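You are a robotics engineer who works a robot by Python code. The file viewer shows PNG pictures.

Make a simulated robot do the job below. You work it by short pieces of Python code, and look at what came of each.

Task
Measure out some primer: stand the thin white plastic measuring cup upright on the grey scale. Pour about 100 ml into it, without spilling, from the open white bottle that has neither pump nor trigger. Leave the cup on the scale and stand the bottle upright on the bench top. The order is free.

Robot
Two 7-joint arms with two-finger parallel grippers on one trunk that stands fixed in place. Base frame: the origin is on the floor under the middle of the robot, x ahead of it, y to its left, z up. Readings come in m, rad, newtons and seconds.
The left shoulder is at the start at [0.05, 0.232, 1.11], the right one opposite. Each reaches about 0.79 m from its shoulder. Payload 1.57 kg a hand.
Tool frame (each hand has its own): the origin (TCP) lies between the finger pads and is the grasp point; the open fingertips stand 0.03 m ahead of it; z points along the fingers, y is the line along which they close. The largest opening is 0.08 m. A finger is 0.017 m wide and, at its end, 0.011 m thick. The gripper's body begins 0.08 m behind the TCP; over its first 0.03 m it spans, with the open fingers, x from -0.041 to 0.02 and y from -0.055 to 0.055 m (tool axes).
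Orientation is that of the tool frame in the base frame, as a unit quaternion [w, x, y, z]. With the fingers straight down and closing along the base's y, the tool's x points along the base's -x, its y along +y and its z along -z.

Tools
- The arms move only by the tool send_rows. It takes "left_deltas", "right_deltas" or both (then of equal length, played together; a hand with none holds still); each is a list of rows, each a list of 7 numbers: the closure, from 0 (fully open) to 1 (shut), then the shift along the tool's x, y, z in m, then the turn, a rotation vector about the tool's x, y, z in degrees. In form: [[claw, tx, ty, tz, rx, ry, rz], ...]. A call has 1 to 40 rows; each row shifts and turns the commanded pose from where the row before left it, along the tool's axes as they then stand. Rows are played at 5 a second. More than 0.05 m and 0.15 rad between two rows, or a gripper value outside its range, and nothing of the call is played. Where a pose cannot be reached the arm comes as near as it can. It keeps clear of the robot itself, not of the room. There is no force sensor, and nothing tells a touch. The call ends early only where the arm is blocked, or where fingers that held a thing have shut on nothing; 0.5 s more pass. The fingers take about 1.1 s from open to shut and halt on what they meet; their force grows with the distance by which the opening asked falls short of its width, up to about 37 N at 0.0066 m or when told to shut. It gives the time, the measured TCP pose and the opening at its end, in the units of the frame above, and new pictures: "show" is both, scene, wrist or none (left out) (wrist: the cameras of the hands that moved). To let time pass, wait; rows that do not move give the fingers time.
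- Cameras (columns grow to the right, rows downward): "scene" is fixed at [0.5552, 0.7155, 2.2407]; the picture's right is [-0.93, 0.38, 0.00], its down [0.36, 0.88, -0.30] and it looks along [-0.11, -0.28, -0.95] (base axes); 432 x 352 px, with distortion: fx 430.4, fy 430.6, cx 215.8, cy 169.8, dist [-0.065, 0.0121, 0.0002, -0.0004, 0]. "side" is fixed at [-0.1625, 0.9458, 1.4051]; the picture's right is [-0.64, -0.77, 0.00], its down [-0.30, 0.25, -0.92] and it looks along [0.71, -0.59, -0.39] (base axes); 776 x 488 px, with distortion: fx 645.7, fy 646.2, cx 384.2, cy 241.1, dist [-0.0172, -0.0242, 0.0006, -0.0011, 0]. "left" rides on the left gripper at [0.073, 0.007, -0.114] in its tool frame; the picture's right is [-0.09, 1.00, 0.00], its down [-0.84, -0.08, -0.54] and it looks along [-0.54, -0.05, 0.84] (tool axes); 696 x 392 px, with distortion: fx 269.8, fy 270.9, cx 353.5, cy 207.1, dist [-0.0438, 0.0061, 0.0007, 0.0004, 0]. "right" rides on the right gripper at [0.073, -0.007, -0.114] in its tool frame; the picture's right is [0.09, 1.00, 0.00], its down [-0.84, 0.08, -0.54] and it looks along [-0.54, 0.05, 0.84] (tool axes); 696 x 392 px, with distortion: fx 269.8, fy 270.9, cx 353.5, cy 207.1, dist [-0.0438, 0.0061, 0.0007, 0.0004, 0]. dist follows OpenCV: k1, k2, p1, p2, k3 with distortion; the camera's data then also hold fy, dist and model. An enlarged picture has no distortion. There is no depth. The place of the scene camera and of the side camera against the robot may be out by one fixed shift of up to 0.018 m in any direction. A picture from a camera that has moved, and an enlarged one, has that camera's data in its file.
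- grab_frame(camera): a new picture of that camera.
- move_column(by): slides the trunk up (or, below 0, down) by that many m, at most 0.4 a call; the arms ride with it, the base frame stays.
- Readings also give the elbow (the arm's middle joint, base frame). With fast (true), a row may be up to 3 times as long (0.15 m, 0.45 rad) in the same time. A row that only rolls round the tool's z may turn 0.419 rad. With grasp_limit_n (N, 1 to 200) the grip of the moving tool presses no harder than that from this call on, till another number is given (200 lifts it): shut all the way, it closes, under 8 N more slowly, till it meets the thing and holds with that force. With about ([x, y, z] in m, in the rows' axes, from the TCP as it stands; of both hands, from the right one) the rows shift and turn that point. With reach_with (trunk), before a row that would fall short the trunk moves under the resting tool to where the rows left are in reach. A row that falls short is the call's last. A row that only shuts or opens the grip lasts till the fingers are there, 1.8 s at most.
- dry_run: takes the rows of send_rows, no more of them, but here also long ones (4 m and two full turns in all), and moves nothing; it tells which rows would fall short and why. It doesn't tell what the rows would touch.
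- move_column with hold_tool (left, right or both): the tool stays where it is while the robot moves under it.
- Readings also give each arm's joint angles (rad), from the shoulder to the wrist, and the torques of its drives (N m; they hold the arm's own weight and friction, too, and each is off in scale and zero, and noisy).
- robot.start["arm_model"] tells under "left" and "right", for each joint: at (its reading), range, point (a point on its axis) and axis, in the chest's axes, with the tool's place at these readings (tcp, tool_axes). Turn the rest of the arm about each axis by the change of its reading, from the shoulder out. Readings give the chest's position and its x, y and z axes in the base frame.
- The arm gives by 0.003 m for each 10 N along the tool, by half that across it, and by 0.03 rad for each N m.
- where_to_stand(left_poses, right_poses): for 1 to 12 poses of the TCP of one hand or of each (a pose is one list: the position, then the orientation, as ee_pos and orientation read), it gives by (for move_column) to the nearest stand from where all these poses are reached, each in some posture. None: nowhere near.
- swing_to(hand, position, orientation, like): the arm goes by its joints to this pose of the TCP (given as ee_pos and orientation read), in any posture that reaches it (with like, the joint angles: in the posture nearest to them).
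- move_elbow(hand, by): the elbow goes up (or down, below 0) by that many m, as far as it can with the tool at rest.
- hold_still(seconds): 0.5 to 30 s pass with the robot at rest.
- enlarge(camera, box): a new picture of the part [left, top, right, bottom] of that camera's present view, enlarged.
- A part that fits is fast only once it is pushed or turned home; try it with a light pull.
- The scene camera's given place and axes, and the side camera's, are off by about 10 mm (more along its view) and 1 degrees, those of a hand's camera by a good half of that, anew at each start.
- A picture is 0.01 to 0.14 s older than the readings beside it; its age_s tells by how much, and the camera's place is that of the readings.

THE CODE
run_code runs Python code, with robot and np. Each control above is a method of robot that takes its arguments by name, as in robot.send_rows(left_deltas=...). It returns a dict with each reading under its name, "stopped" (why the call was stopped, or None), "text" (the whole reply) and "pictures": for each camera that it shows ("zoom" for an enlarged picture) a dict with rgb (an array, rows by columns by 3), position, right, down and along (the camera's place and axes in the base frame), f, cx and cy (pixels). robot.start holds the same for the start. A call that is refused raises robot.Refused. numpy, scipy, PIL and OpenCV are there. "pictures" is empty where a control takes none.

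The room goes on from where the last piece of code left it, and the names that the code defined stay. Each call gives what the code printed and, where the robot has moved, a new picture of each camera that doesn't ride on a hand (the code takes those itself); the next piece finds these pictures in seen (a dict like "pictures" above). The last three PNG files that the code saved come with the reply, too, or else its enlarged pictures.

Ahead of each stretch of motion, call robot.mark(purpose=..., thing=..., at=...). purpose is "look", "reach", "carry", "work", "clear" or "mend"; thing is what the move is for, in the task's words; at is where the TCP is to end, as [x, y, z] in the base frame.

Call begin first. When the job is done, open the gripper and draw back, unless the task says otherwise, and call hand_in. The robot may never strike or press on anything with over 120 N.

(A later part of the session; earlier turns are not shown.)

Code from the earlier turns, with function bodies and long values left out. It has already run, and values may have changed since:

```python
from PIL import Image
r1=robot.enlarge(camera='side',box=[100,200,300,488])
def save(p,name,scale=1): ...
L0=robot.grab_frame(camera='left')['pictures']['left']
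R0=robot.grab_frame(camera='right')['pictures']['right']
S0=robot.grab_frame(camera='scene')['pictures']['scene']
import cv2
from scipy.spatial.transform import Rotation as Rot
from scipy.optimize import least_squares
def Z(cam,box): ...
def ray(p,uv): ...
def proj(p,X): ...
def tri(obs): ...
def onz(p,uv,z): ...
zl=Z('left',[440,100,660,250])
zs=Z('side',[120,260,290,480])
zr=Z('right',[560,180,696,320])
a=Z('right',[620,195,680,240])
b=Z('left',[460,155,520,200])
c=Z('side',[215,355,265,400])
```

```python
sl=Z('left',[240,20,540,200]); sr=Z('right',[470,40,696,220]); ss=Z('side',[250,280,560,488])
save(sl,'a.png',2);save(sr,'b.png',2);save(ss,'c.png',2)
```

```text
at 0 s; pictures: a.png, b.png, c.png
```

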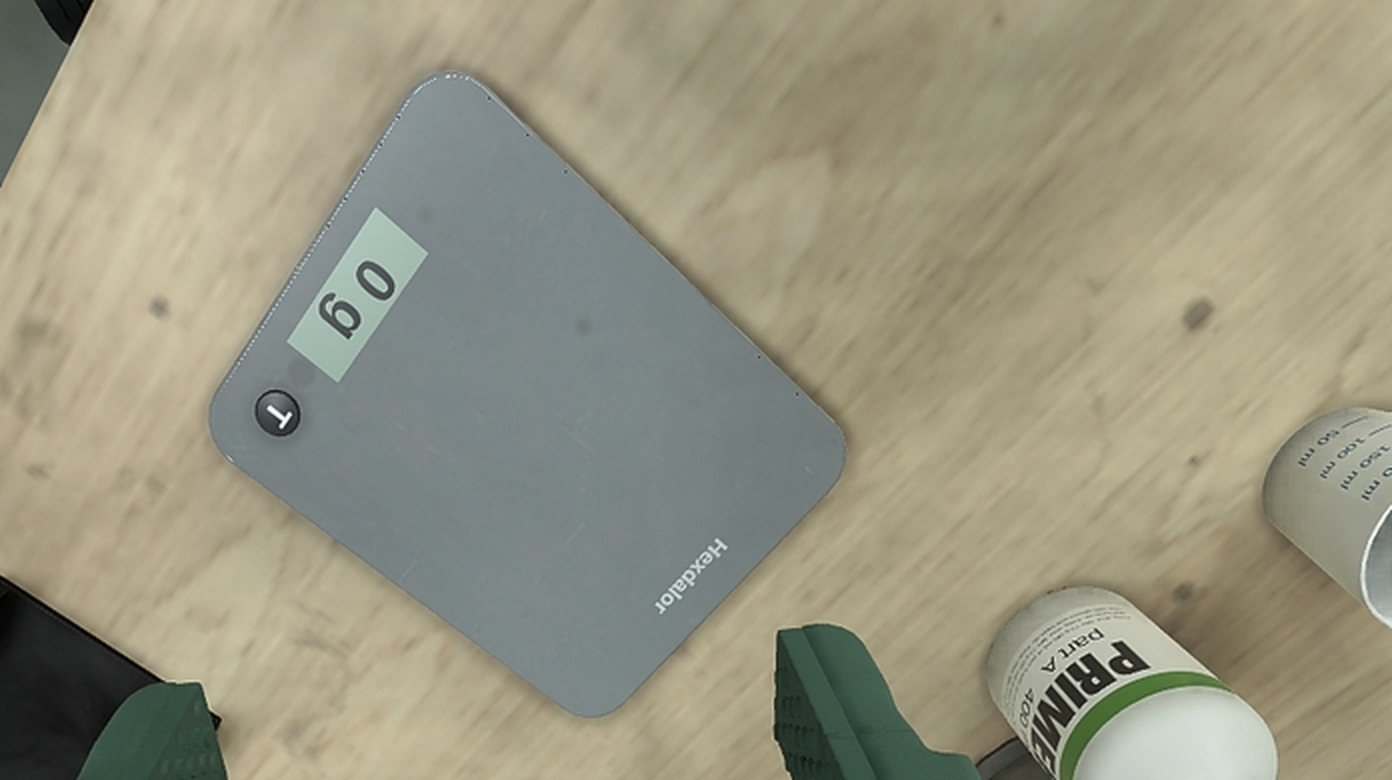

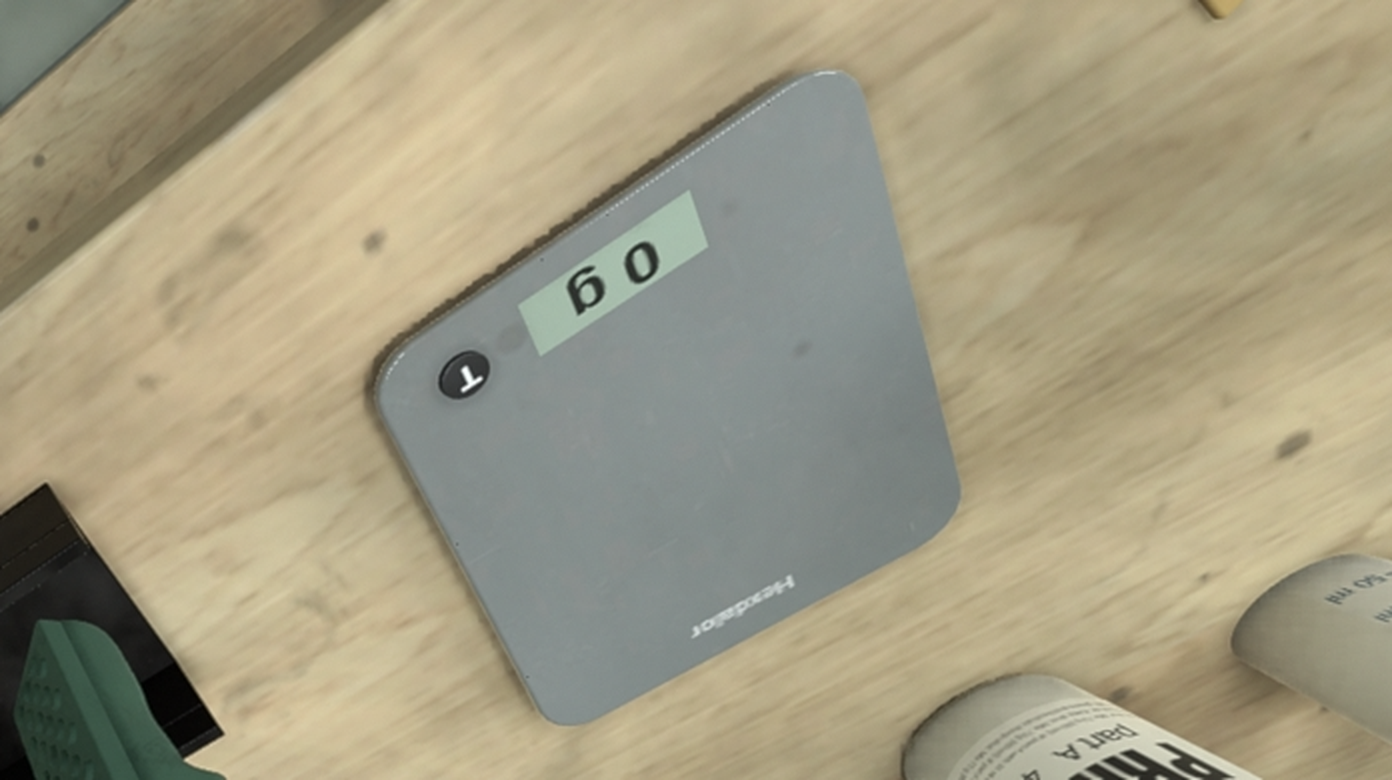

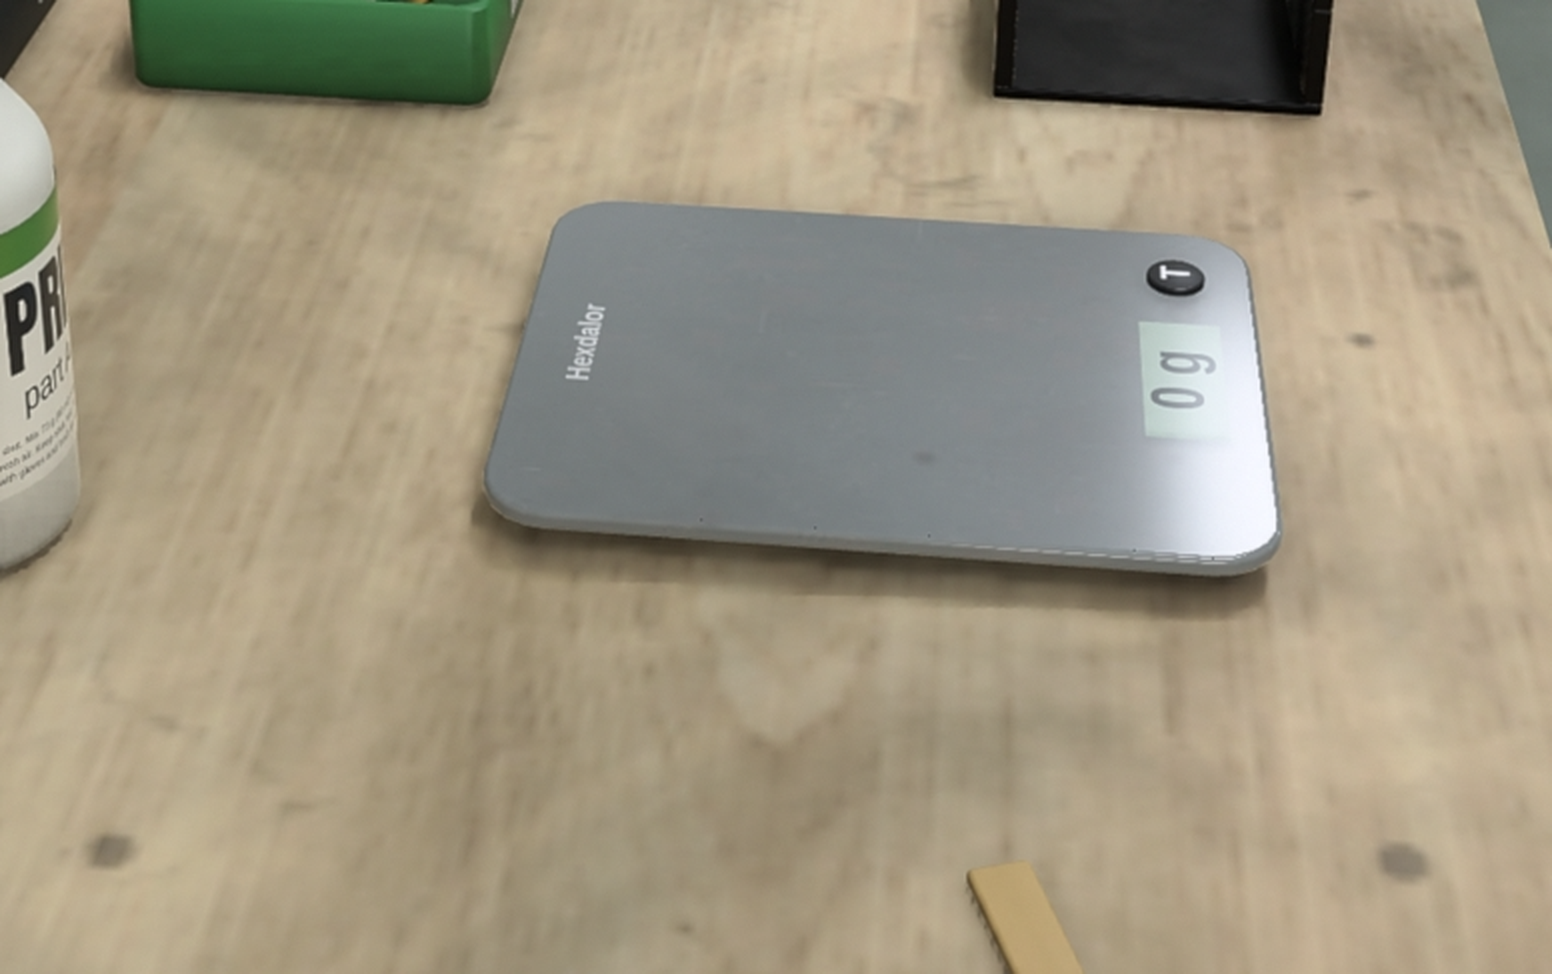

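```python
c1=Z('scene',[190,135,300,245]); c2=Z('scene',[185,245,295,335]); c3=Z('scene',[260,170,432,352])
save(c1,'a.png',3);save(c2,'b.png',3);save(c3,'c.png',3)
```

```text
at 0 s; pictures: a.png, b.png, c.png
```

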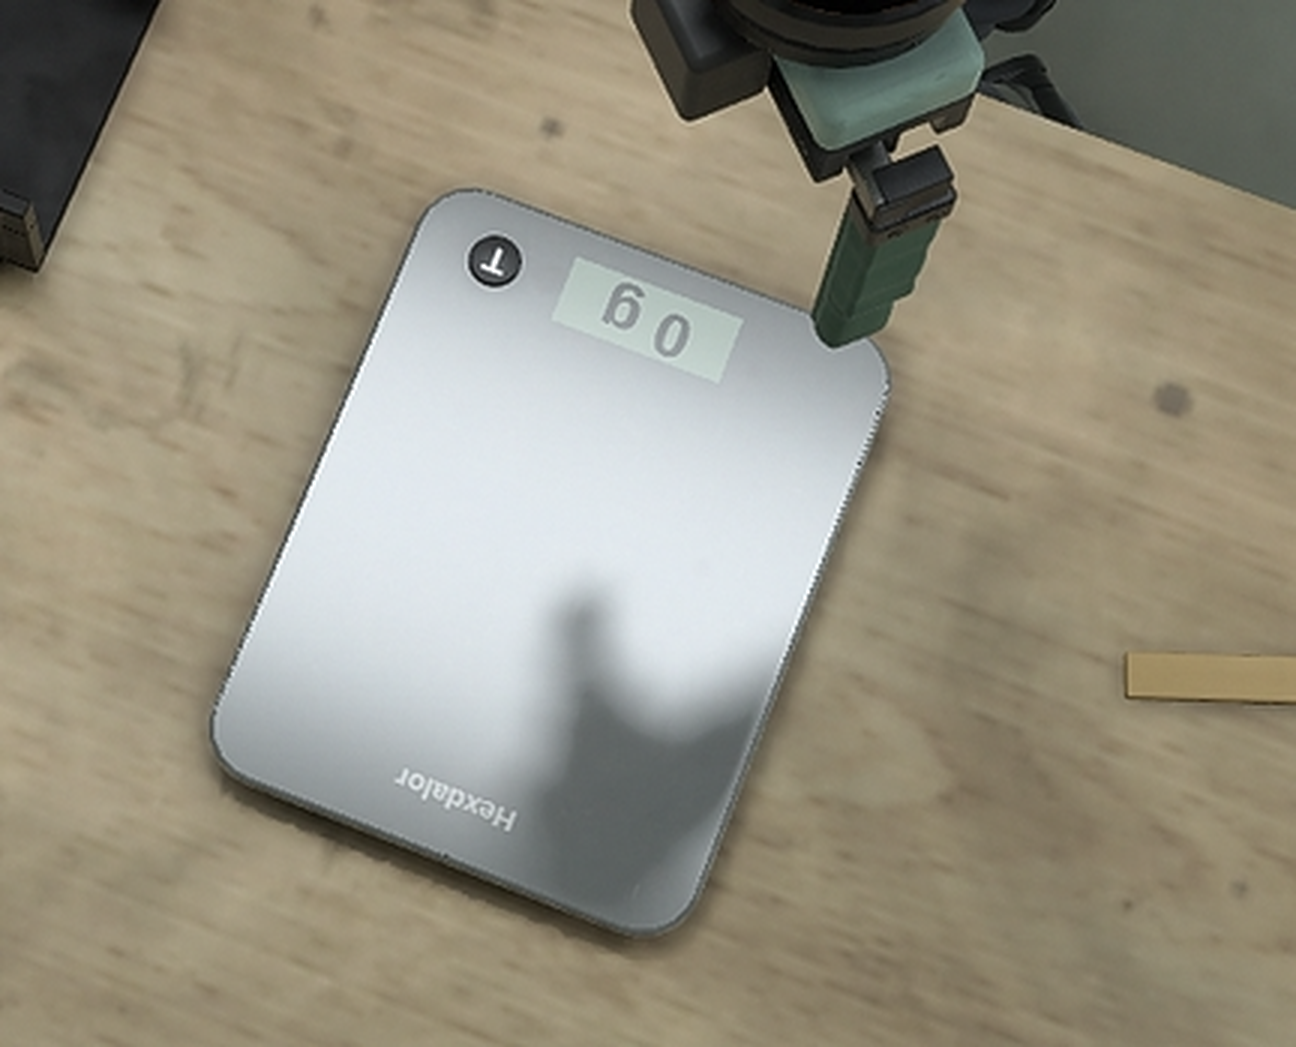

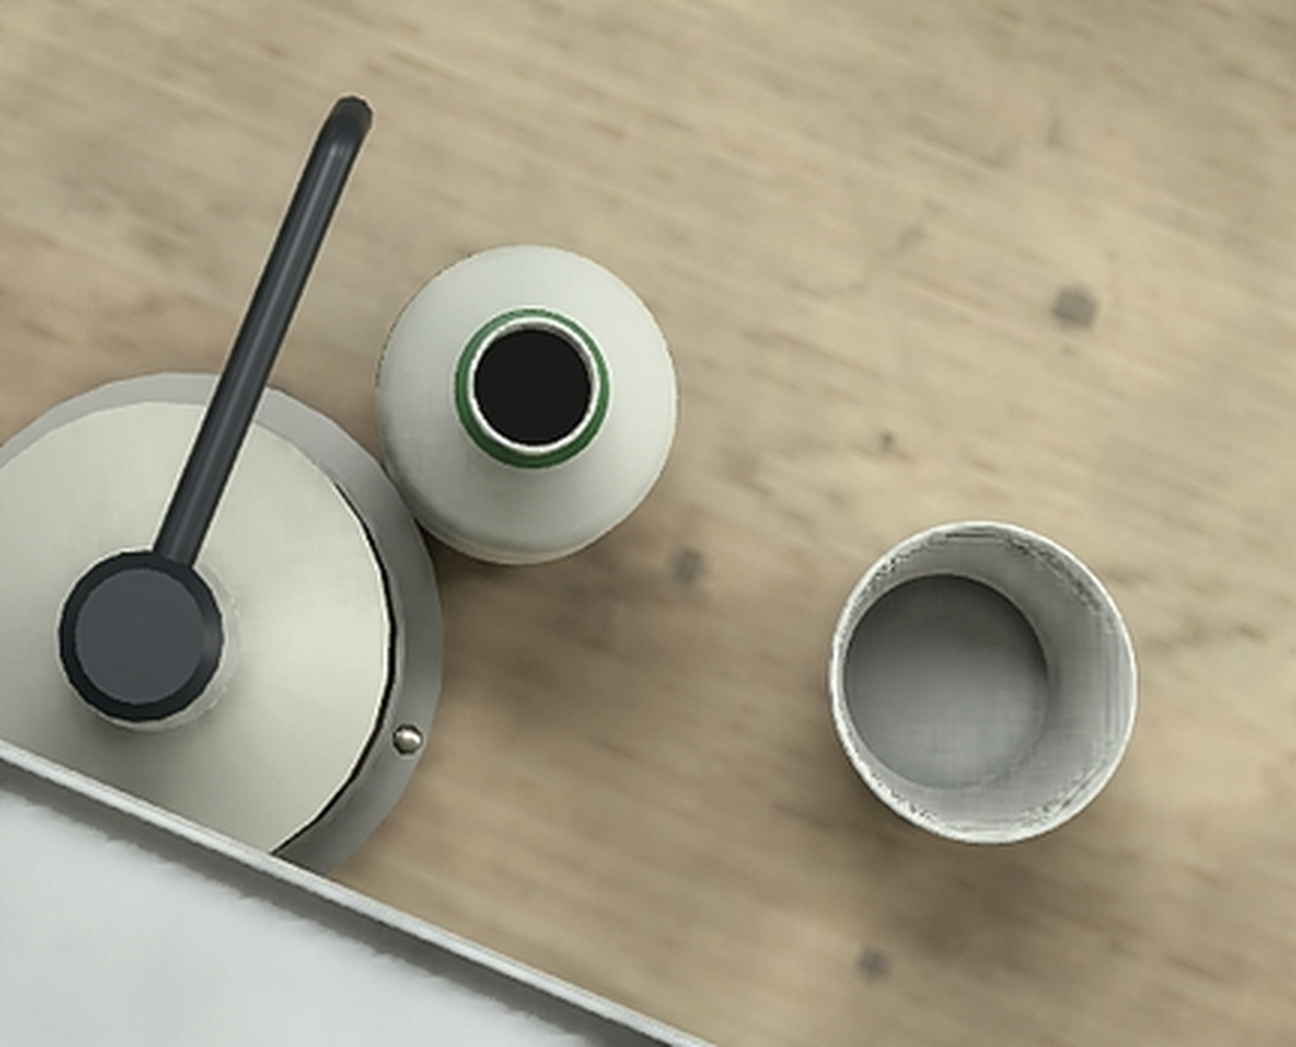

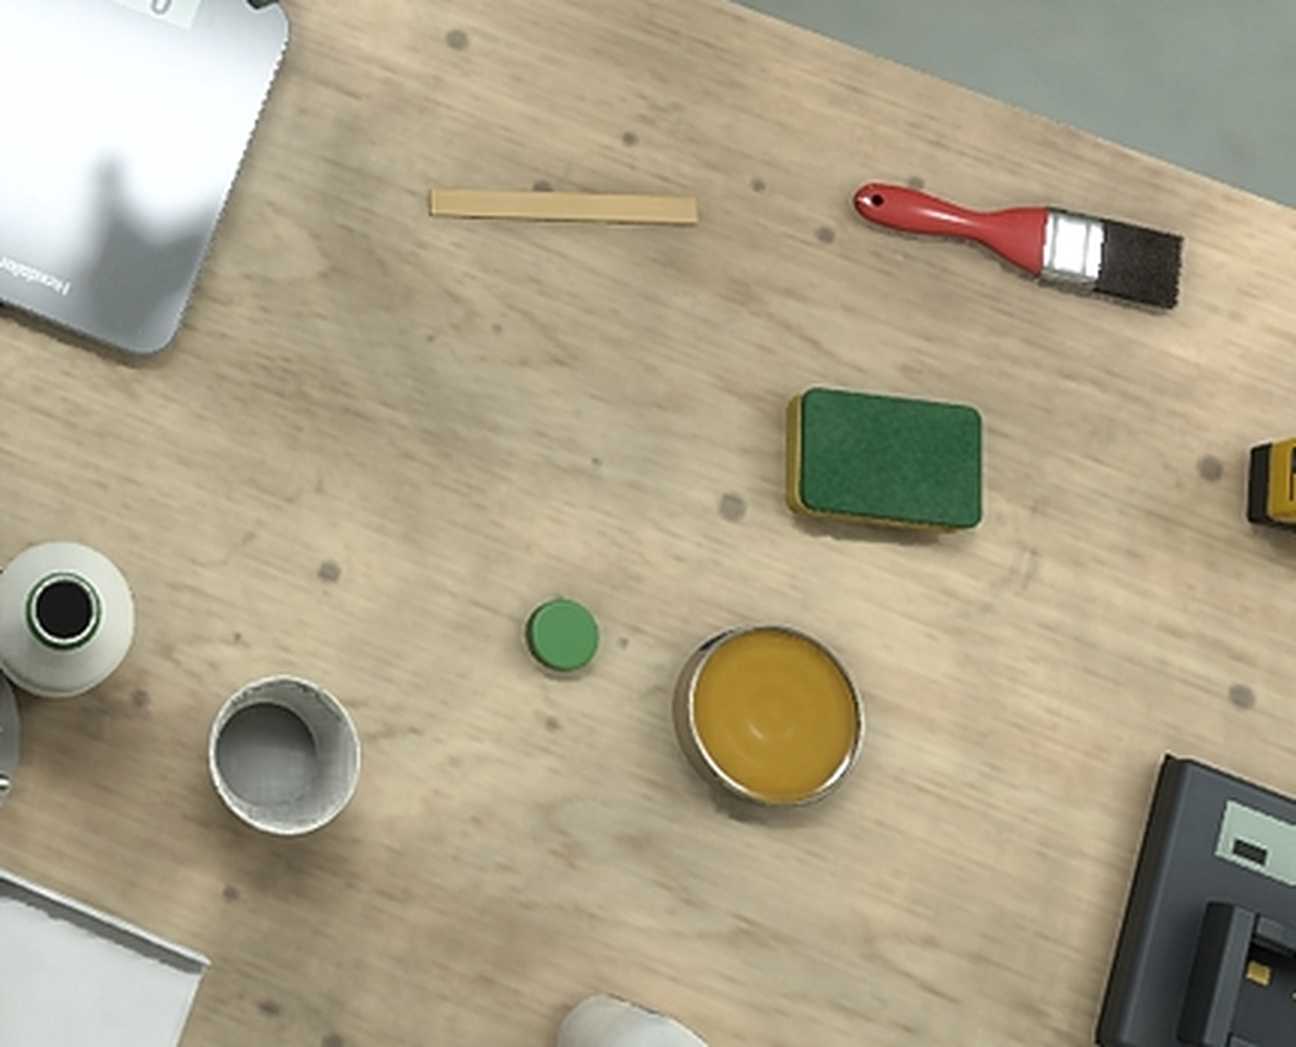

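```python
def U(u,v,s): return ((u+.5)/s-.5,(v+.5)/s-.5)
# observations: name -> list of (camname,pic,uv)
OB={
'kA':[('left',sl,U(158,307,2)),('right',sr,U(374,241,2)),('side',ss,U(1361,340,2)),('scene',c1,U(551,127,3))],
'kB':[('left',sl,U(1197,315,2)),('right',sr,U(1294,444,2)),('side',ss,U(111,850,2)),('scene',c2,U(1075,306,3))],
'kC':[('left',zl,U(449,301,2)),('right',zr,U(1043,108,2)),('scene',c2,U(687,566,3))],
'kD':[('left',zl,U(995,200,2)),('side',zs,U(131,944,2)),('scene',c3,U(331,1043,3))][:2],
'kE':[('side',ss,U(1403,862,2)),('scene',c1,U(1172,399,3))],
'kF':[('left',zl,U(461,146,2)),('right',sr,U(1204,578,2)),('side',zs,U(884,787,2)),('scene',c2,U(886,439,3))],
'kG':[('side',zs,U(374,856,2)),('scene',c2,U(873,964,3))],
'd1':[('left',sl,U(376,207,2)),('right',sr,U(690,190,2)),('scene',c1,U(743,320,3))],
'd2':[('left',sl,U(428,253,2)),('right',sr,U(708,245,2)),('side',ss,U(1146,436,2)),('scene',c1,U(719,383,3))],
'd3':[('left',sl,U(338,382,2)),('right',sr,U(541,356,2)),('side',ss,U(1139,321,2)),('scene',c1,U(551,319,3))],
'd4':[('left',sl,U(287,342,2)),('right',sr,U(518,305,2)),('side',ss,U(1219,326,2)),('scene',c1,U(576,256,3))],
'ds':[('left',sl,U(584,327,2)),('right',sr,U(801,348,2)),('side',ss,U(925,457,2))],
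'dH':[('left',sl,U(717,547,2)),('right',sr,U(786,584,2)),('side',ss,U(577,374,2)),('scene',c1,U(508,820,3))],
'T':[('left',sl,U(279,414,2)),('right',sr,U(468,377,2)),('side',ss,U(1174,273,2)),('scene',c1,U(495,260,3))],
'mouth':[('left',zl,U(533,620,2)),('side',zs,U(830,65,2)),('scene',c2,U(533,385,3))],
'rim':[('left',zl,U(790,235,2)),('side',zs,U(608,592,2)),('scene',c2,U(982,682,3))],
}
for k,o in OB.items():
    X,e=tri([(p,uv) for c,p,uv in o]);print(k,X.round(4),e)
cams=['left','right','side','scene']
def corr(p,d):
    q=dict(p);M=np.stack([p['right'],p['down'],p['along']],1)
    M2=M@Rot.from_rotvec(d[3:]).as_matrix()
    q['position']=np.array(p['position'])+M@d[:3]
    q['right'],q['down'],q['along']=M2.T
    return q
names=list(OB)
sig={'left':(0.004,0.008),'right':(0.004,0.008),'side':(0.012,0.015),'scene':(0.012,0.015)}
def res(x):
    r=[]
    D={c:x[6*i:6*i+6] for i,c in enumerate(cams)}
    P={n:x[26+3*i:29+3*i] for i,n in enumerate(names)}
    for c in cams: r+=list(D[c][:3]/sig[c][0])+list(D[c][3:]/sig[c][1])
    for n in names:
        for c,p,uv in OB[n]:
            r+=list((proj(corr(p,D[c]),P[n])[0]-uv)/(0.7 if n!='rim' else 2))
        if n[0]=='k': r.append((P[n][2]-x[24])/0.0003)
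        if n[0]=='d': r.append((P[n][2]-x[25])/0.0005)
    return np.array(r)
x0=np.concatenate([np.zeros(24),[0.85,0.87]]+[tri([(p,uv) for c,p,uv in OB[n]])[0] for n in names])
so=least_squares(res,x0);x=so.x
print('cost',so.cost,len(so.fun)-len(x))
D={c:x[6*i:6*i+6] for i,c in enumerate(cams)};P={n:x[26+3*i:29+3*i] for i,n in enumerate(names)}
for c in cams:print(c,D[c].round(4))
print(x[24:26]);cov=np.sqrt(np.diag(np.linalg.inv(so.jac.T@so.jac)))
for i,n in enumerate(names):print(n,P[n].round(4),cov[26+3*i:29+3*i].round(4))
```

```text
kA [0.3177 0.2683 0.8944] [0.0132, 0.0047, 0.0053, 0.0144]
kB [0.3588 0.687  0.893 ] [0.0134, 0.0051, 0.0077, 0.0186]
kC [0.4795 0.7101 0.886 ] [0.0142, 0.0059, 0.0173]
kD [0.4558 0.8707 0.9175] [0.0066, 0.0066]
kE [0.1574 0.4578 0.9078] [0.0035, 0.0035]
kF [0.4193 0.6986 0.8932] [0.0135, 0.0056, 0.0074, 0.0191]
kG [0.462  0.8229 0.9169] [0.0053, 0.0053]
d1 [0.2876 0.3624 0.912 ] [0.0124, 0.0054, 0.0152]
d2 [0.3059 0.3808 0.912 ] [0.0135, 0.0044, 0.0056, 0.0155]
d3 [0.3489 0.338  0.913 ] [0.0132, 0.0049, 0.0047, 0.0152]
d4 [0.332  0.3208 0.9129] [0.013, 0.0047, 0.0048, 0.0148]
ds [0.3423 0.4314 0.9106] [0.0076, 0.003, 0.0064]
dH [0.4314 0.4898 0.9125] [0.0144, 0.0054, 0.0051, 0.0181]
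T [0.3584 0.3122 0.9157] [0.0128, 0.0052, 0.0045, 0.0149]
mouth [0.5042 0.657  1.0644] [0.0152, 0.0044, 0.016]
rim [0.4268 0.7612 0.9807] [0.015, 0.0066, 0.0157]
cost 598.5108405251857 69
left [ 0.0143  0.0014  0.0014  0.0075 -0.0445 -0.0151]
right [-0.0059  0.0004 -0.0063  0.0057 -0.0086 -0.0085]
side [ 0.0408 -0.0044  0.0217  0.0028 -0.0214 -0.0231]
scene [-0.0125 -0.0094  0.0457  0.0157 -0.0025  0.0073]
[0.90317319 0.92234102]
kA [0.3157 0.249  0.9041] [0.0033 0.0029 0.0051]
kB [0.3541 0.6543 0.9017] [0.0038 0.0042 0.0051]
kC [0.4713 0.6724 0.9028] [0.0041 0.0044 0.0052]
kD [0.4522 0.8412 0.907 ] [0.0045 0.0055 0.0051]
kE [0.1631 0.416  0.9032] [0.0034 0.0031 0.0051]
kF [0.413  0.6658 0.9014] [0.0039 0.0043 0.0052]
kG [0.4646 0.7815 0.902 ] [0.0044 0.0051 0.0052]
d1 [0.2872 0.3435 0.9223] [0.0032 0.0029 0.005 ]
d2 [0.3036 0.3595 0.9226] [0.0032 0.0029 0.005 ]
d3 [0.346  0.3179 0.9229] [0.0033 0.0029 0.005 ]
d4 [0.3296 0.301  0.923 ] [0.0033 0.0029 0.005 ]
ds [0.3343 0.4147 0.9219] [0.0033 0.0031 0.005 ]
dH [0.4258 0.4655 0.9215] [0.0036 0.0033 0.005 ]
T [0.3556 0.2927 0.9258] [0.0033 0.0029 0.005 ]
mouth [0.4985 0.6283 1.0659] [0.0039 0.0041 0.0042]
rim [0.4247 0.7266 0.9795] [0.0041 0.0047 0.0048]
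at 0 s; pictures: none, as the robot has not moved
```

```python
for n in names:
    print(n,[(c,(proj(corr(p,D[c]),P[n])[0]-uv).round(1).tolist()) for c,p,uv in OB[n]])
del OB['kD']
names=list(OB)
x0=np.concatenate([np.zeros(24),[0.9,0.92]]+[tri([(p,uv) for c,p,uv in OB[n]])[0] for n in names])
so=least_squares(res,x0);x=so.x
print('cost',so.cost,len(so.fun)-len(x))
D={c:x[6*i:6*i+6] for i,c in enumerate(cams)};P={n:x[26+3*i:29+3*i] for i,n in enumerate(names)}
for c in cams:print(c,D[c].round(4))
print(x[24:26]);cov=np.sqrt(np.diag(np.linalg.inv(so.jac.T@so.jac)))
for i,n in enumerate(names):print(n,P[n].round(4),cov[26+3*i:29+3*i].round(4),[(c,(proj(corr(p,D[c]),P[n])[0]-uv).round(1).tolist()) for c,p,uv in OB[n]])
```

```text
kA [('left', [2.6, 2.1]), ('right', [-1.4, 0.4]), ('side', [2.2, 2.8]), ('scene', [0.1, -0.1])]
kB [('left', [2.4, -4.5]), ('right', [-0.0, -0.5]), ('side', [-0.4, -4.8]), ('scene', [-1.1, 0.3])]
kC [('left', [4.4, -0.9]), ('right', [-0.9, 1.2]), ('scene', [-1.5, -3.6])]
kD [('left', [-6.3, 5.9]), ('side', [-0.6, 10.1])]
kE [('side', [-0.4, 0.2]), ('scene', [0.1, -0.9])]
kF [('left', [4.6, -2.3]), ('right', [0.3, -0.7]), ('side', [1.8, -5.2]), ('scene', [-1.6, 0.3])]
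kG [('side', [0.6, -3.7]), ('scene', [3.7, 1.6])]
d1 [('left', [-1.1, 0.5]), ('right', [0.1, 0.1]), ('scene', [1.1, 1.1])]
d2 [('left', [-2.1, -0.1]), ('right', [0.3, 0.3]), ('side', [-1.1, 0.6]), ('scene', [0.5, 0.3])]
d3 [('left', [-0.5, 0.5]), ('right', [-0.2, -0.2]), ('side', [-0.2, 0.7]), ('scene', [0.2, 0.2])]
d4 [('left', [-0.4, 0.6]), ('right', [-0.2, 0.1]), ('side', [0.0, 0.9]), ('scene', [0.4, 0.2])]
ds [('left', [-2.7, -0.8]), ('right', [1.0, 0.2]), ('side', [-1.6, -0.1])]
dH [('left', [0.1, -1.1]), ('right', [0.5, -1.0]), ('side', [-0.2, -1.4]), ('scene', [-1.3, 0.3])]
T [('left', [-0.2, 0.9]), ('right', [0.4, -0.1]), ('side', [0.4, 0.4]), ('scene', [0.0, 0.2])]
mouth [('left', [-0.4, -0.6]), ('side', [-0.3, -0.5]), ('scene', [-0.0, 0.2])]
rim [('left', [1.6, -1.4]), ('side', [1.2, 0.1]), ('scene', [-2.9, 0.8])]
cost 14.01930365374394 67
left [ 0.0055 -0.0001 -0.0001 -0.0027  0.0063  0.0017]
right [-0.0025 -0.0006 -0.0001  0.0008  0.0028  0.0031]
side [ 0.0108 -0.0065 -0.0005 -0.0046 -0.0076 -0.012 ]
scene [-0.0105 -0.0115  0.0078  0.0007 -0.005   0.0157]
[0.89596947 0.91460454]
kA [0.3209 0.2639 0.896 ] [0.0033 0.003  0.0052] [('left', [0.3, 0.1]), ('right', [-0.1, 0.4]), ('side', [0.4, 0.3]), ('scene', [0.2, -0.0])]
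kB [0.3624 0.6805 0.896 ] [0.0039 0.0044 0.0052] [('left', [-0.0, -0.1]), ('right', [0.1, -0.2]), ('side', [0.1, 0.0]), ('scene', [-0.4, 0.2])]
kC [0.483  0.7011 0.896 ] [0.0043 0.0046 0.0052] [('left', [0.1, -0.4]), ('right', [-0.5, 1.0]), ('scene', [1.0, -0.1])]
kE [0.1657 0.4375 0.8959] [0.0034 0.0033 0.0052] [('side', [-0.0, -0.1]), ('scene', [0.1, 0.0])]
kF [0.4227 0.6923 0.8959] [0.004  0.0045 0.0052] [('left', [-0.1, 0.5]), ('right', [0.5, -0.7]), ('side', [0.4, -0.2]), ('scene', [-0.2, 0.5])]
kG [0.4798 0.8084 0.896 ] [0.0045 0.0053 0.0052] [('side', [-0.1, 0.1]), ('scene', [-0.1, -0.2])]
d1 [0.2924 0.3592 0.9147] [0.0033 0.003  0.005 ] [('left', [0.2, -0.1]), ('right', [-0.2, -0.0]), ('scene', [0.1, -0.1])]
d2 [0.3092 0.376  0.9146] [0.0033 0.003  0.005 ] [('left', [0.1, -0.3]), ('right', [0.0, 0.2]), ('side', [0.0, 0.0]), ('scene', [-0.1, -0.2])]
d3 [0.3521 0.3334 0.9147] [0.0033 0.003  0.005 ] [('left', [-0.1, 0.1]), ('right', [-0.2, -0.3]), ('side', [-0.3, 0.0]), ('scene', [0.1, -0.0])]
d4 [0.3353 0.3162 0.9147] [0.0033 0.003  0.005 ] [('left', [-0.3, -0.2]), ('right', [-0.1, 0.1]), ('side', [-0.2, 0.0]), ('scene', [0.1, 0.1])]
ds [0.3409 0.4324 0.9143] [0.0034 0.0032 0.005 ] [('left', [-0.3, 0.1]), ('right', [0.4, 0.3]), ('side', [0.1, 0.0])]
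dH [0.4348 0.4846 0.9146] [0.0037 0.0035 0.005 ] [('left', [0.7, -0.1]), ('right', [-0.0, -0.8]), ('side', [0.1, -0.3]), ('scene', [-0.9, -0.1])]
T [0.3618 0.3075 0.9172] [0.0033 0.003  0.005 ] [('left', [-0.5, 0.3]), ('right', [0.2, -0.3]), ('side', [-0.2, 0.1]), ('scene', [0.0, 0.2])]
mouth [0.5098 0.65   1.0654] [0.004  0.0043 0.0042] [('left', [0.0, -0.2]), ('side', [-0.2, -0.1]), ('scene', [-0.2, -0.3])]
rim [0.4326 0.7538 0.9811] [0.0041 0.0049 0.0047] [('left', [-0.3, 1.4]), ('side', [0.1, 0.3]), ('scene', [1.4, -0.1])]
at 0 s; pictures: none, as the robot has not moved
```

```python
C=lambda c,p:corr(p,D[c])
zt=x[24];zsn=x[25]
def axis_dist(p,uv,cxy):
    # ray's closest approach to a vertical axis: (radius, z)
    o,d=ray(p,uv);t=((np.array(cxy)-o[:2])@d[:2])/(d[:2]@d[:2]);X=o+t*d
    return round(float(np.cross(d[:2]/np.linalg.norm(d[:2]),X[:2]-cxy)),4),round(float(X[2]-zt),4)
ZS=C('side',zs);ZL=C('left',zl);C2=C('scene',c2);C3=C('scene',c3);C1=C('scene',c1)
b=P['mouth'][:2];cu=P['rim'][:2]
print('bottle')
for uv in [(774,70),(887,62),(769,127),(902,113),(772,153),(900,135),(735,203),(962,196),(717,265),(981,245),(732,420),(992,400),(748,510),(1004,550)]:
    print(uv,axis_dist(ZS,U(*uv,2),b))
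print('cup')
for uv in [(451,620),(766,568),(495,770),(765,720),(535,895),(761,865)]:
    print(uv,axis_dist(ZS,U(*uv,2),cu))
def circ(p,pts,s,z):
    Q=np.array([onz(p,U(*uv,s),z)[:2] for uv in pts])
    r=least_squares(lambda c:np.linalg.norm(Q-c[:2],axis=1)-c[2],[*Q.mean(0),0.03]);return r.x.round(4),np.abs(r.fun).max().round(4)
print('rim scene',circ(C2,[(829,682),(1137,682),(982,521),(982,844)],3,0.981))
print('rim left',circ(ZL,[(660,285),(740,351),(921,190),(850,119),(700,190),(880,280)],2,0.981))
print('rim side',circ(ZS,[(451,620),(766,568),(560,684),(655,501)],2,0.981))
print('cup bottom inner',circ(C2,[(846,682),(1048,682),(945,574),(947,787)],3,0.898))
print('bottle body',circ(C2,[(379,400),(678,400),(528,245)],3,zt+0.115))
print('mouth',circ(C2,[(468,385),(598,385),(533,319),(533,452)],3,1.0654))
print('mouth in',circ(C2,[(474,385),(592,385),(533,326),(533,446)],3,1.0654))
z0=C('side',r1['pictures']['zoom'])
print('pump head',tri([(C2,U(141,636,3)),(z0,(305,31))]))
print('spout tip',tri([(C2,U(353,110,3)),(z0,(462,64)),(C('right',zr),U(1270,600,2))]))
print('pump body',circ(C2,[(200,402),(390,640),(290,835),(50,450)],3,zt+0.125))
print('pump base',circ(C2,[(185,372),(442,640),(340,865),(20,430)],3,zt))
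print('scale corners',[onz(C1,U(*uv,3),zsn).round(3) for uv in [(440,178),(903,350),(680,955),(200,760)]])
print('cap',onz(C3,U(563,635,3),zt+.015),'tin',onz(C3,U(775,715,3),zt+.04),'spray',onz(C3,U(630,1050,3),zt+.05),'sponge',onz(C3,U(890,460,3),zt+.03),'stick',onz(C3,U(431,203,3),zt),onz(C3,U(697,210,3),zt))
SC=C('scene',S0)
print('edge',onz(SC,U(0,130,3),zt),onz(SC,U(640,360,3),zt),onz(SC,U(1290,605,3),zt))
LC=C('left',L0)
print('back edge',onz(LC,U(1075,460,2),zt),onz(LC,U(1390,232,2),zt))
SD=C('side',robot.start['pictures']['side'])
print('shelf corner',tri([(C3,U(208,962,3)),(SD,(48,78))]))
```

```text
bottle
(774, 70) (0.0148, 0.1699)
(887, 62) (-0.0154, 0.1685)
(769, 127) (0.0178, 0.1528)
(902, 113) (-0.0182, 0.1524)
(772, 153) (0.0178, 0.1447)
(900, 135) (-0.0171, 0.1456)
(735, 203) (0.0292, 0.1309)
(962, 196) (-0.0326, 0.1245)
(717, 265) (0.036, 0.1125)
(981, 245) (-0.0367, 0.1082)
(732, 420) (0.0372, 0.0617)
(992, 400) (-0.0362, 0.0561)
(748, 510) (0.0359, 0.0306)
(1004, 550) (-0.0361, 0.0032)
cup
(451, 620) (0.0363, 0.0883)
(766, 568) (-0.0377, 0.0842)
(495, 770) (0.0323, 0.0417)
(765, 720) (-0.0329, 0.0381)
(535, 895) (0.0281, 0.0004)
(761, 865) (-0.0273, -0.0078)
rim scene (array([0.4333, 0.7534, 0.0374]), np.float64(0.0))
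rim left (array([0.4336, 0.7537, 0.0376]), np.float64(0.0003))
rim side (array([0.4343, 0.7525, 0.0372]), np.float64(0.0))
cup bottom inner (array([0.4334, 0.7531, 0.0263]), np.float64(0.0001))
bottle body (array([0.5097, 0.6503, 0.0361]), np.float64(0.0))
mouth (array([0.5098, 0.6503, 0.015 ]), np.float64(0.0))
mouth in (array([0.5099, 0.6504, 0.0135]), np.float64(0.0001))
pump head (array([0.61196599, 0.66769695, 1.11180043]), [0.0, 0.0])
spout tip (array([0.5258157 , 0.58034231, 1.09190976]), [0.0018, 0.0017, 0.0013])
pump body (array([0.6091, 0.6676, 0.0524]), np.float64(0.0012))
pump base (array([0.6137, 0.6673, 0.0688]), np.float64(0.0001))
scale corners [array([0.367, 0.272, 0.915]), array([0.247, 0.39 , 0.915]), array([0.4  , 0.547, 0.915]), array([0.519, 0.427, 0.915])]
cap [0.26450739 0.75844904 0.91096947] tin [0.18783466 0.83545885 0.93596947] spray [0.33198354 0.94633436 0.94596947] sponge [0.06574111 0.74481765 0.92596947] stick [0.22209038 0.51853163 0.89596947] [0.08576224 0.58085707 0.89596947]
edge [ 0.9529007  -0.45824578  0.89596947] [0.34784533 0.14042039 0.89596947] [-0.18530796  0.67680896  0.89596947]
back edge [0.67751761 0.81479309 0.89596947] [0.43161862 1.04873635 0.89596947]
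shelf corner (array([0.52186377, 0.79308412, 1.31275859]), [0.001, 0.001])
at 0 s; pictures: none, as the robot has not moved
```

```python
AM=robot.start['arm_model']['left']
q0=np.array(AM['at']);RNG=np.array(AM['range']);PT=np.array(AM['point']);AX=np.array(AM['axis']);AX/=np.linalg.norm(AX,axis=1)[:,None]
def fk(q,cz=1.1096):
    R=np.eye(3);t=np.zeros(3);pts=[];axs=[]
    for i in range(7):
        pts.append(R@PT[i]+t);axs.append(R@AX[i])
        Ri=Rot.from_rotvec(AX[i]*(q[i]-q0[i])).as_matrix()
        t=R@(PT[i]-Ri@PT[i])+t;R=R@Ri
    o=np.array([0,0,cz])
    return R@np.array(AM['tcp'])+t+o,R@np.array(AM['tool_axes']).T,np.array(pts)+o,np.array(axs)
def ori(yaw,pitch,camup):
    y,p=np.radians([yaw,pitch])
    z=np.array([np.cos(y)*np.cos(p),np.sin(y)*np.cos(p),-np.sin(p)])
    xx=np.array([np.cos(y)*np.sin(p),np.sin(y)*np.sin(p),np.cos(p)])*(1 if camup else -1)
    return np.stack([xx,np.cross(z,xx),z],1)
def quat(R):
    q=Rot.from_matrix(R).as_quat();return [q[3],q[0],q[1],q[2]]
def mat(q): return Rot.from_quat([q[1],q[2],q[3],q[0]]).as_matrix()
def ik(p,R,q,cz=1.1096,it=30,k=0.02):
    q=q.copy();mid=RNG.mean(1);half=(RNG[:,1]-RNG[:,0])/2
    for _ in range(it):
        pp,RR,pts,axs=fk(q,cz)
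        e=np.r_[p-pp,0.3*Rot.from_matrix(R@RR.T).as_rotvec()]
        J=np.r_[np.cross(axs,pp-pts).T,0.3*axs.T]
        Ji=J.T@np.linalg.inv(J@J.T+1e-5*np.eye(6))
        g=-k*((q-mid)/half)**5
        dq=Ji@e+(np.eye(7)-Ji@J)@g
        q=np.clip(q+dq*min(1,0.2/(np.abs(dq).max()+1e-9)),RNG[:,0],RNG[:,1])
    return q,np.linalg.norm(e)
def interp(p0,R0,p1,R1,n):
    w=Rot.from_matrix(R0.T@R1).as_rotvec()
    return [(p0+(p1-p0)*s,R0@Rot.from_rotvec(w*s).as_matrix()) for s in np.linspace(0,1,n+1)[1:]]
cup=np.array([0.4336,0.7533]);bot=np.array([0.5098,0.6503]);tgt=np.array([0.395,0.421])
def pourpose(yaw,pitch,camup,tilt,lip,hg=0.08):
    y=np.radians(yaw);a=np.array([np.cos(y),np.sin(y),0]);d=np.array([np.sin(y),-np.cos(y),0])
    T=Rot.from_rotvec(a*np.radians(tilt)).as_matrix()
    return lip-T@(np.array([0,0,0.169-hg])+0.0145*d),T@ori(yaw,pitch,camup)
def plan(camup,pc,pb,yc,ys,yb,yp):
    W=[]
    Rc=ori(yc,pc,camup);g=np.r_[cup,zt+0.048]
    W+=[('precup',g-0.09*Rc[:,2],Rc),('cup',g,Rc)]
    Rs=ori(ys,pc,camup);s=np.r_[tgt,zsn+0.048]
    W+=[('lift',g+[0,0,.05],Rc),('scale',s,Rs),('back',s-0.08*Rs[:,2],Rs)]
    Rb=ori(yb,pb,camup);g=np.r_[bot,zt+0.08]
    W+=[('prebot',g-0.09*Rb[:,2],Rb),('bot',g,Rb),('out',g-0.08*Rb[:,2]+[0,0,.02],Rb)]
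    lip=np.r_[tgt+[0,0.015],zsn+0.10]
    W+=[('t30',*pourpose(yp,pb,camup,30,lip+[0,0.05,.08])),('t65',*pourpose(yp,pb,camup,65,lip+[0,0,.01])),('t105',*pourpose(yp,pb,camup,105,lip))]
    return W
def sim(W,cz=1.1096,q=None):
    q=q0.copy() if q is None else q;p,R,_,_=fk(q,cz)
    for n,p1,R1 in W:
        em=0;dm=0
        for pp,RR in interp(p,R,p1,R1,20):
            qn,e=ik(pp,RR,q,cz,8);em=max(em,e);dm+=np.abs(qn-q).max();q=qn
        p,R=p1,R1;pts=fk(q,cz)[2]
        print(f'{n:8s}',q.round(2),'err %.3f trav %.2f'%(em,dm),'elb',pts[3].round(2),'wr',pts[5].round(2))
print('down');sim(plan(False,40,20,40,0,20,0))
print('up');sim(plan(True,30,15,40,0,20,0))
def rows_from(p,R,poses,claw):
    rows=[]
    for i,(p1,R1) in enumerate(poses):
        c=claw[i] if hasattr(claw,'__len__') else claw
        rows.append([float(c)]+(R.T@(p1-p)).tolist()+np.degrees(Rot.from_matrix(R.T@R1).as_rotvec()).tolist());p,R=p1,R1
    return rows
pS=np.array(robot.start['left_ee_pos']);RS=mat(robot.start['left_orientation'])
for W in (plan(False,40,20,40,0,20,0),plan(True,30,15,40,0,20,0)):
    r=robot.dry_run(left_deltas=rows_from(pS,RS,[(p,R) for n,p,R in W],0));print(r)
```

```text
down
precup   [ 0.84  1.94 -1.02  1.62  1.26 -0.66  0.74] err 0.000 trav 1.68 elb [-0.01  0.51  1.18] wr [0.26 0.61 1.14]
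cup      [ 0.81  1.64 -0.98  1.25  1.24 -0.62  0.57] err 0.000 trav 0.37 elb [0.06 0.53 1.12] wr [0.31 0.65 1.08]
lift     [ 0.87  1.65 -0.88  1.25  1.26 -0.77  0.47] err 0.000 trav 0.15 elb [0.05 0.53 1.12] wr [0.31 0.65 1.13]
scale    [ 0.92  1.98 -1.13  2.34  1.01 -0.54  0.82] err 0.000 trav 1.08 elb [-0.03  0.51  1.18] wr [0.23 0.42 1.1 ]
back     [ 1.01  2.31 -1.09  2.47  1.48 -0.48  0.47] err 0.000 trav 0.47 elb [-0.1   0.46  1.22] wr [0.17 0.42 1.15]
prebot   [ 1.41  1.93 -1.57  1.86  0.66 -0.33  1.  ] err 0.000 trav 0.82 elb [-0.03  0.51  1.12] wr [0.24 0.55 1.08]
bot      [ 1.32  1.64 -1.54  1.51  0.6  -0.25  1.06] err 0.000 trav 0.36 elb [0.05 0.53 1.11] wr [0.32 0.58 1.05]
out      [ 1.22  1.92 -1.38  1.84  0.71 -0.32  1.  ] err 0.000 trav 0.33 elb [-0.03  0.52  1.14] wr [0.25 0.56 1.1 ]
t30      [ 1.24  2.12 -1.47  2.14  0.33 -0.2   0.79] err 0.000 trav 0.39 elb [-0.08  0.49  1.16] wr [0.2  0.51 1.09]
t65      [ 1.47  2.06 -1.83  2.27 -0.39 -0.56  0.74] err 0.000 trav 0.72 elb [-0.07  0.5   1.12] wr [0.2  0.46 1.03]
t105     [ 1.23  2.04 -1.67  2.3  -0.75 -0.78  0.45] err 0.000 trav 0.36 elb [-0.06  0.5   1.15] wr [0.2  0.45 1.03]
up
precup   [ 0.63  2.04 -1.09  1.76  0.63 -0.4  -1.66] err 0.000 trav 2.42 elb [-0.01  0.5   1.21] wr [0.23 0.59 1.09]
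cup      [ 0.33  1.75 -0.77  1.36  0.78 -0.34 -1.93] err 0.000 trav 0.43 elb [0.05 0.52 1.15] wr [0.29 0.64 1.05]
lift     [ 0.11  1.91 -0.62  1.38  1.   -0.29 -1.99] err 0.000 trav 0.23 elb [0.06 0.51 1.2 ] wr [0.29 0.64 1.1 ]
scale    [ 0.81  2.04 -1.21  2.38  0.24 -0.36 -1.64] err 0.000 trav 1.01 elb [-0.03  0.5   1.2 ] wr [0.21 0.42 1.07]
back     [ 0.88  2.41 -1.27  2.51  0.22 -0.14 -1.57] err 0.013 trav 0.37 elb [-0.11  0.44  1.25] wr [0.14 0.43 1.11]
prebot   [ 1.27  1.94 -1.57  1.88 -0.05 -0.28 -1.42] err 0.000 trav 0.65 elb [-0.03  0.51  1.14] wr [0.24 0.55 1.05]
bot      [ 1.16  1.64 -1.46  1.52 -0.07 -0.22 -1.4 ] err 0.000 trav 0.36 elb [0.05 0.53 1.11] wr [0.32 0.58 1.03]
out      [ 1.07  1.93 -1.37  1.85 -0.02 -0.27 -1.38] err 0.000 trav 0.34 elb [-0.02  0.51  1.15] wr [0.25 0.55 1.07]
t30      [ 1.23  2.12 -1.53  2.11 -0.53 -0.14 -1.52] err 0.000 trav 0.51 elb [-0.08  0.49  1.16] wr [0.19 0.52 1.07]
t65      [ 0.98  2.05 -1.54  2.22 -0.83 -0.61 -1.83] err 0.000 trav 0.47 elb [-0.05  0.5   1.18] wr [0.19 0.47 1.02]
t105     [ 0.68  2.1  -1.31  2.26 -0.93 -0.86 -2.32] err 0.000 trav 0.48 elb [-0.03  0.5   1.22] wr [0.19 0.47 1.04]
{'stopped': None, 'text': 'every row is in reach', 'every row is in reach': '', 'pictures': {}}
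{'stopped': None, 'text': 'left hand would fall short: row 5 (row 5: joint 4 at its end (1 is at the shoulder); short by 0.017 m and 0.0 rad; another posture of the arm reaches the last pose; with reach_with the robot looks for a place from which the rows are in reach)', 'left hand would fall short': 'row 5 (row 5: joint 4 at its end (1 is at the shoulder); short by 0.017 m and 0.0 rad; another posture of the arm reaches the last pose; with reach_with the robot looks for a place from which the rows are in reach)', 'pictures': {}}
at 0 s; pictures: scene, side
```

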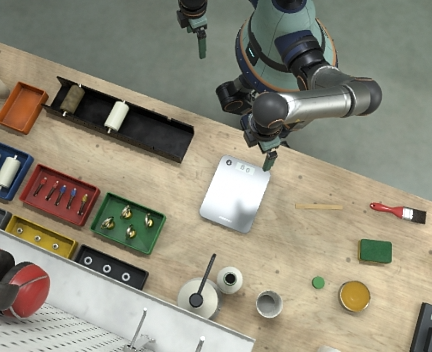

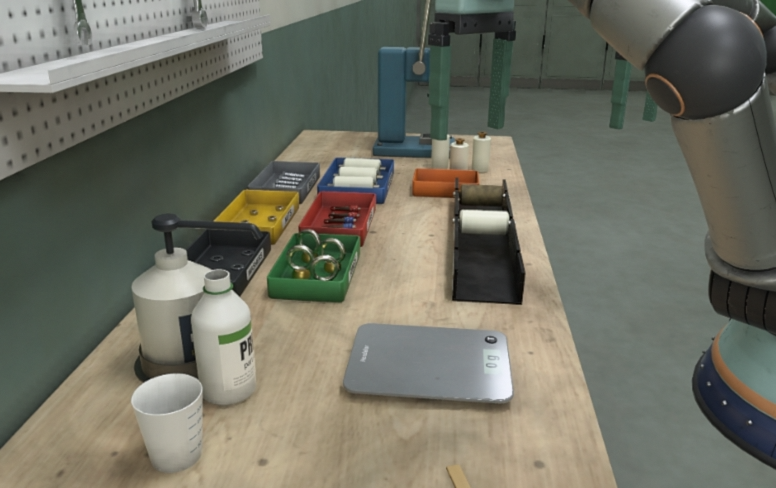

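```python
h1=Z('scene',[230,90,320,175]);h2=Z('scene',[165,0,235,65]);h3=Z('side',[400,0,680,150])
def draw(p,pts,name,s=3,lab=None):
    im=np.array(Image.fromarray(p['rgb']).resize((p['rgb'].shape[1]*s,p['rgb'].shape[0]*s),Image.LANCZOS))
    for i,(u,v) in enumerate(proj(p,np.array(pts))):
        if abs(u)<5000 and abs(v)<5000:
            cv2.circle(im,(int((u+.5)*s),int((v+.5)*s)),2 if lab is None else 4,(255,0,0),-1)
            if lab: cv2.putText(im,lab[i],(int(u*s)+5,int(v*s)),0,0.6,(255,255,0),2)
    Image.fromarray(im).save(name)
tp=np.array([[0,.04,.03],[0,-.04,.03],[0.073,0.007,-0.114],[-.041,.055,-.08],[.02,.055,-.08],[0,0,-.21]]);lab=['tip+','tip-','cam','b-','b+','wr']
pR=np.array(robot.start['right_ee_pos']);RR_=mat(robot.start['right_orientation'])
allp=np.r_[pS+tp@RS.T,pR+tp@RR_.T]
draw(C('scene',h1),allp,'a.png',3,lab*2);draw(C('scene',h2),allp,'b.png',3,lab*2);draw(C('side',h3),allp,'c.png',2,lab*2)
```

```text
at 0 s; pictures: a.png, b.png, c.png
```

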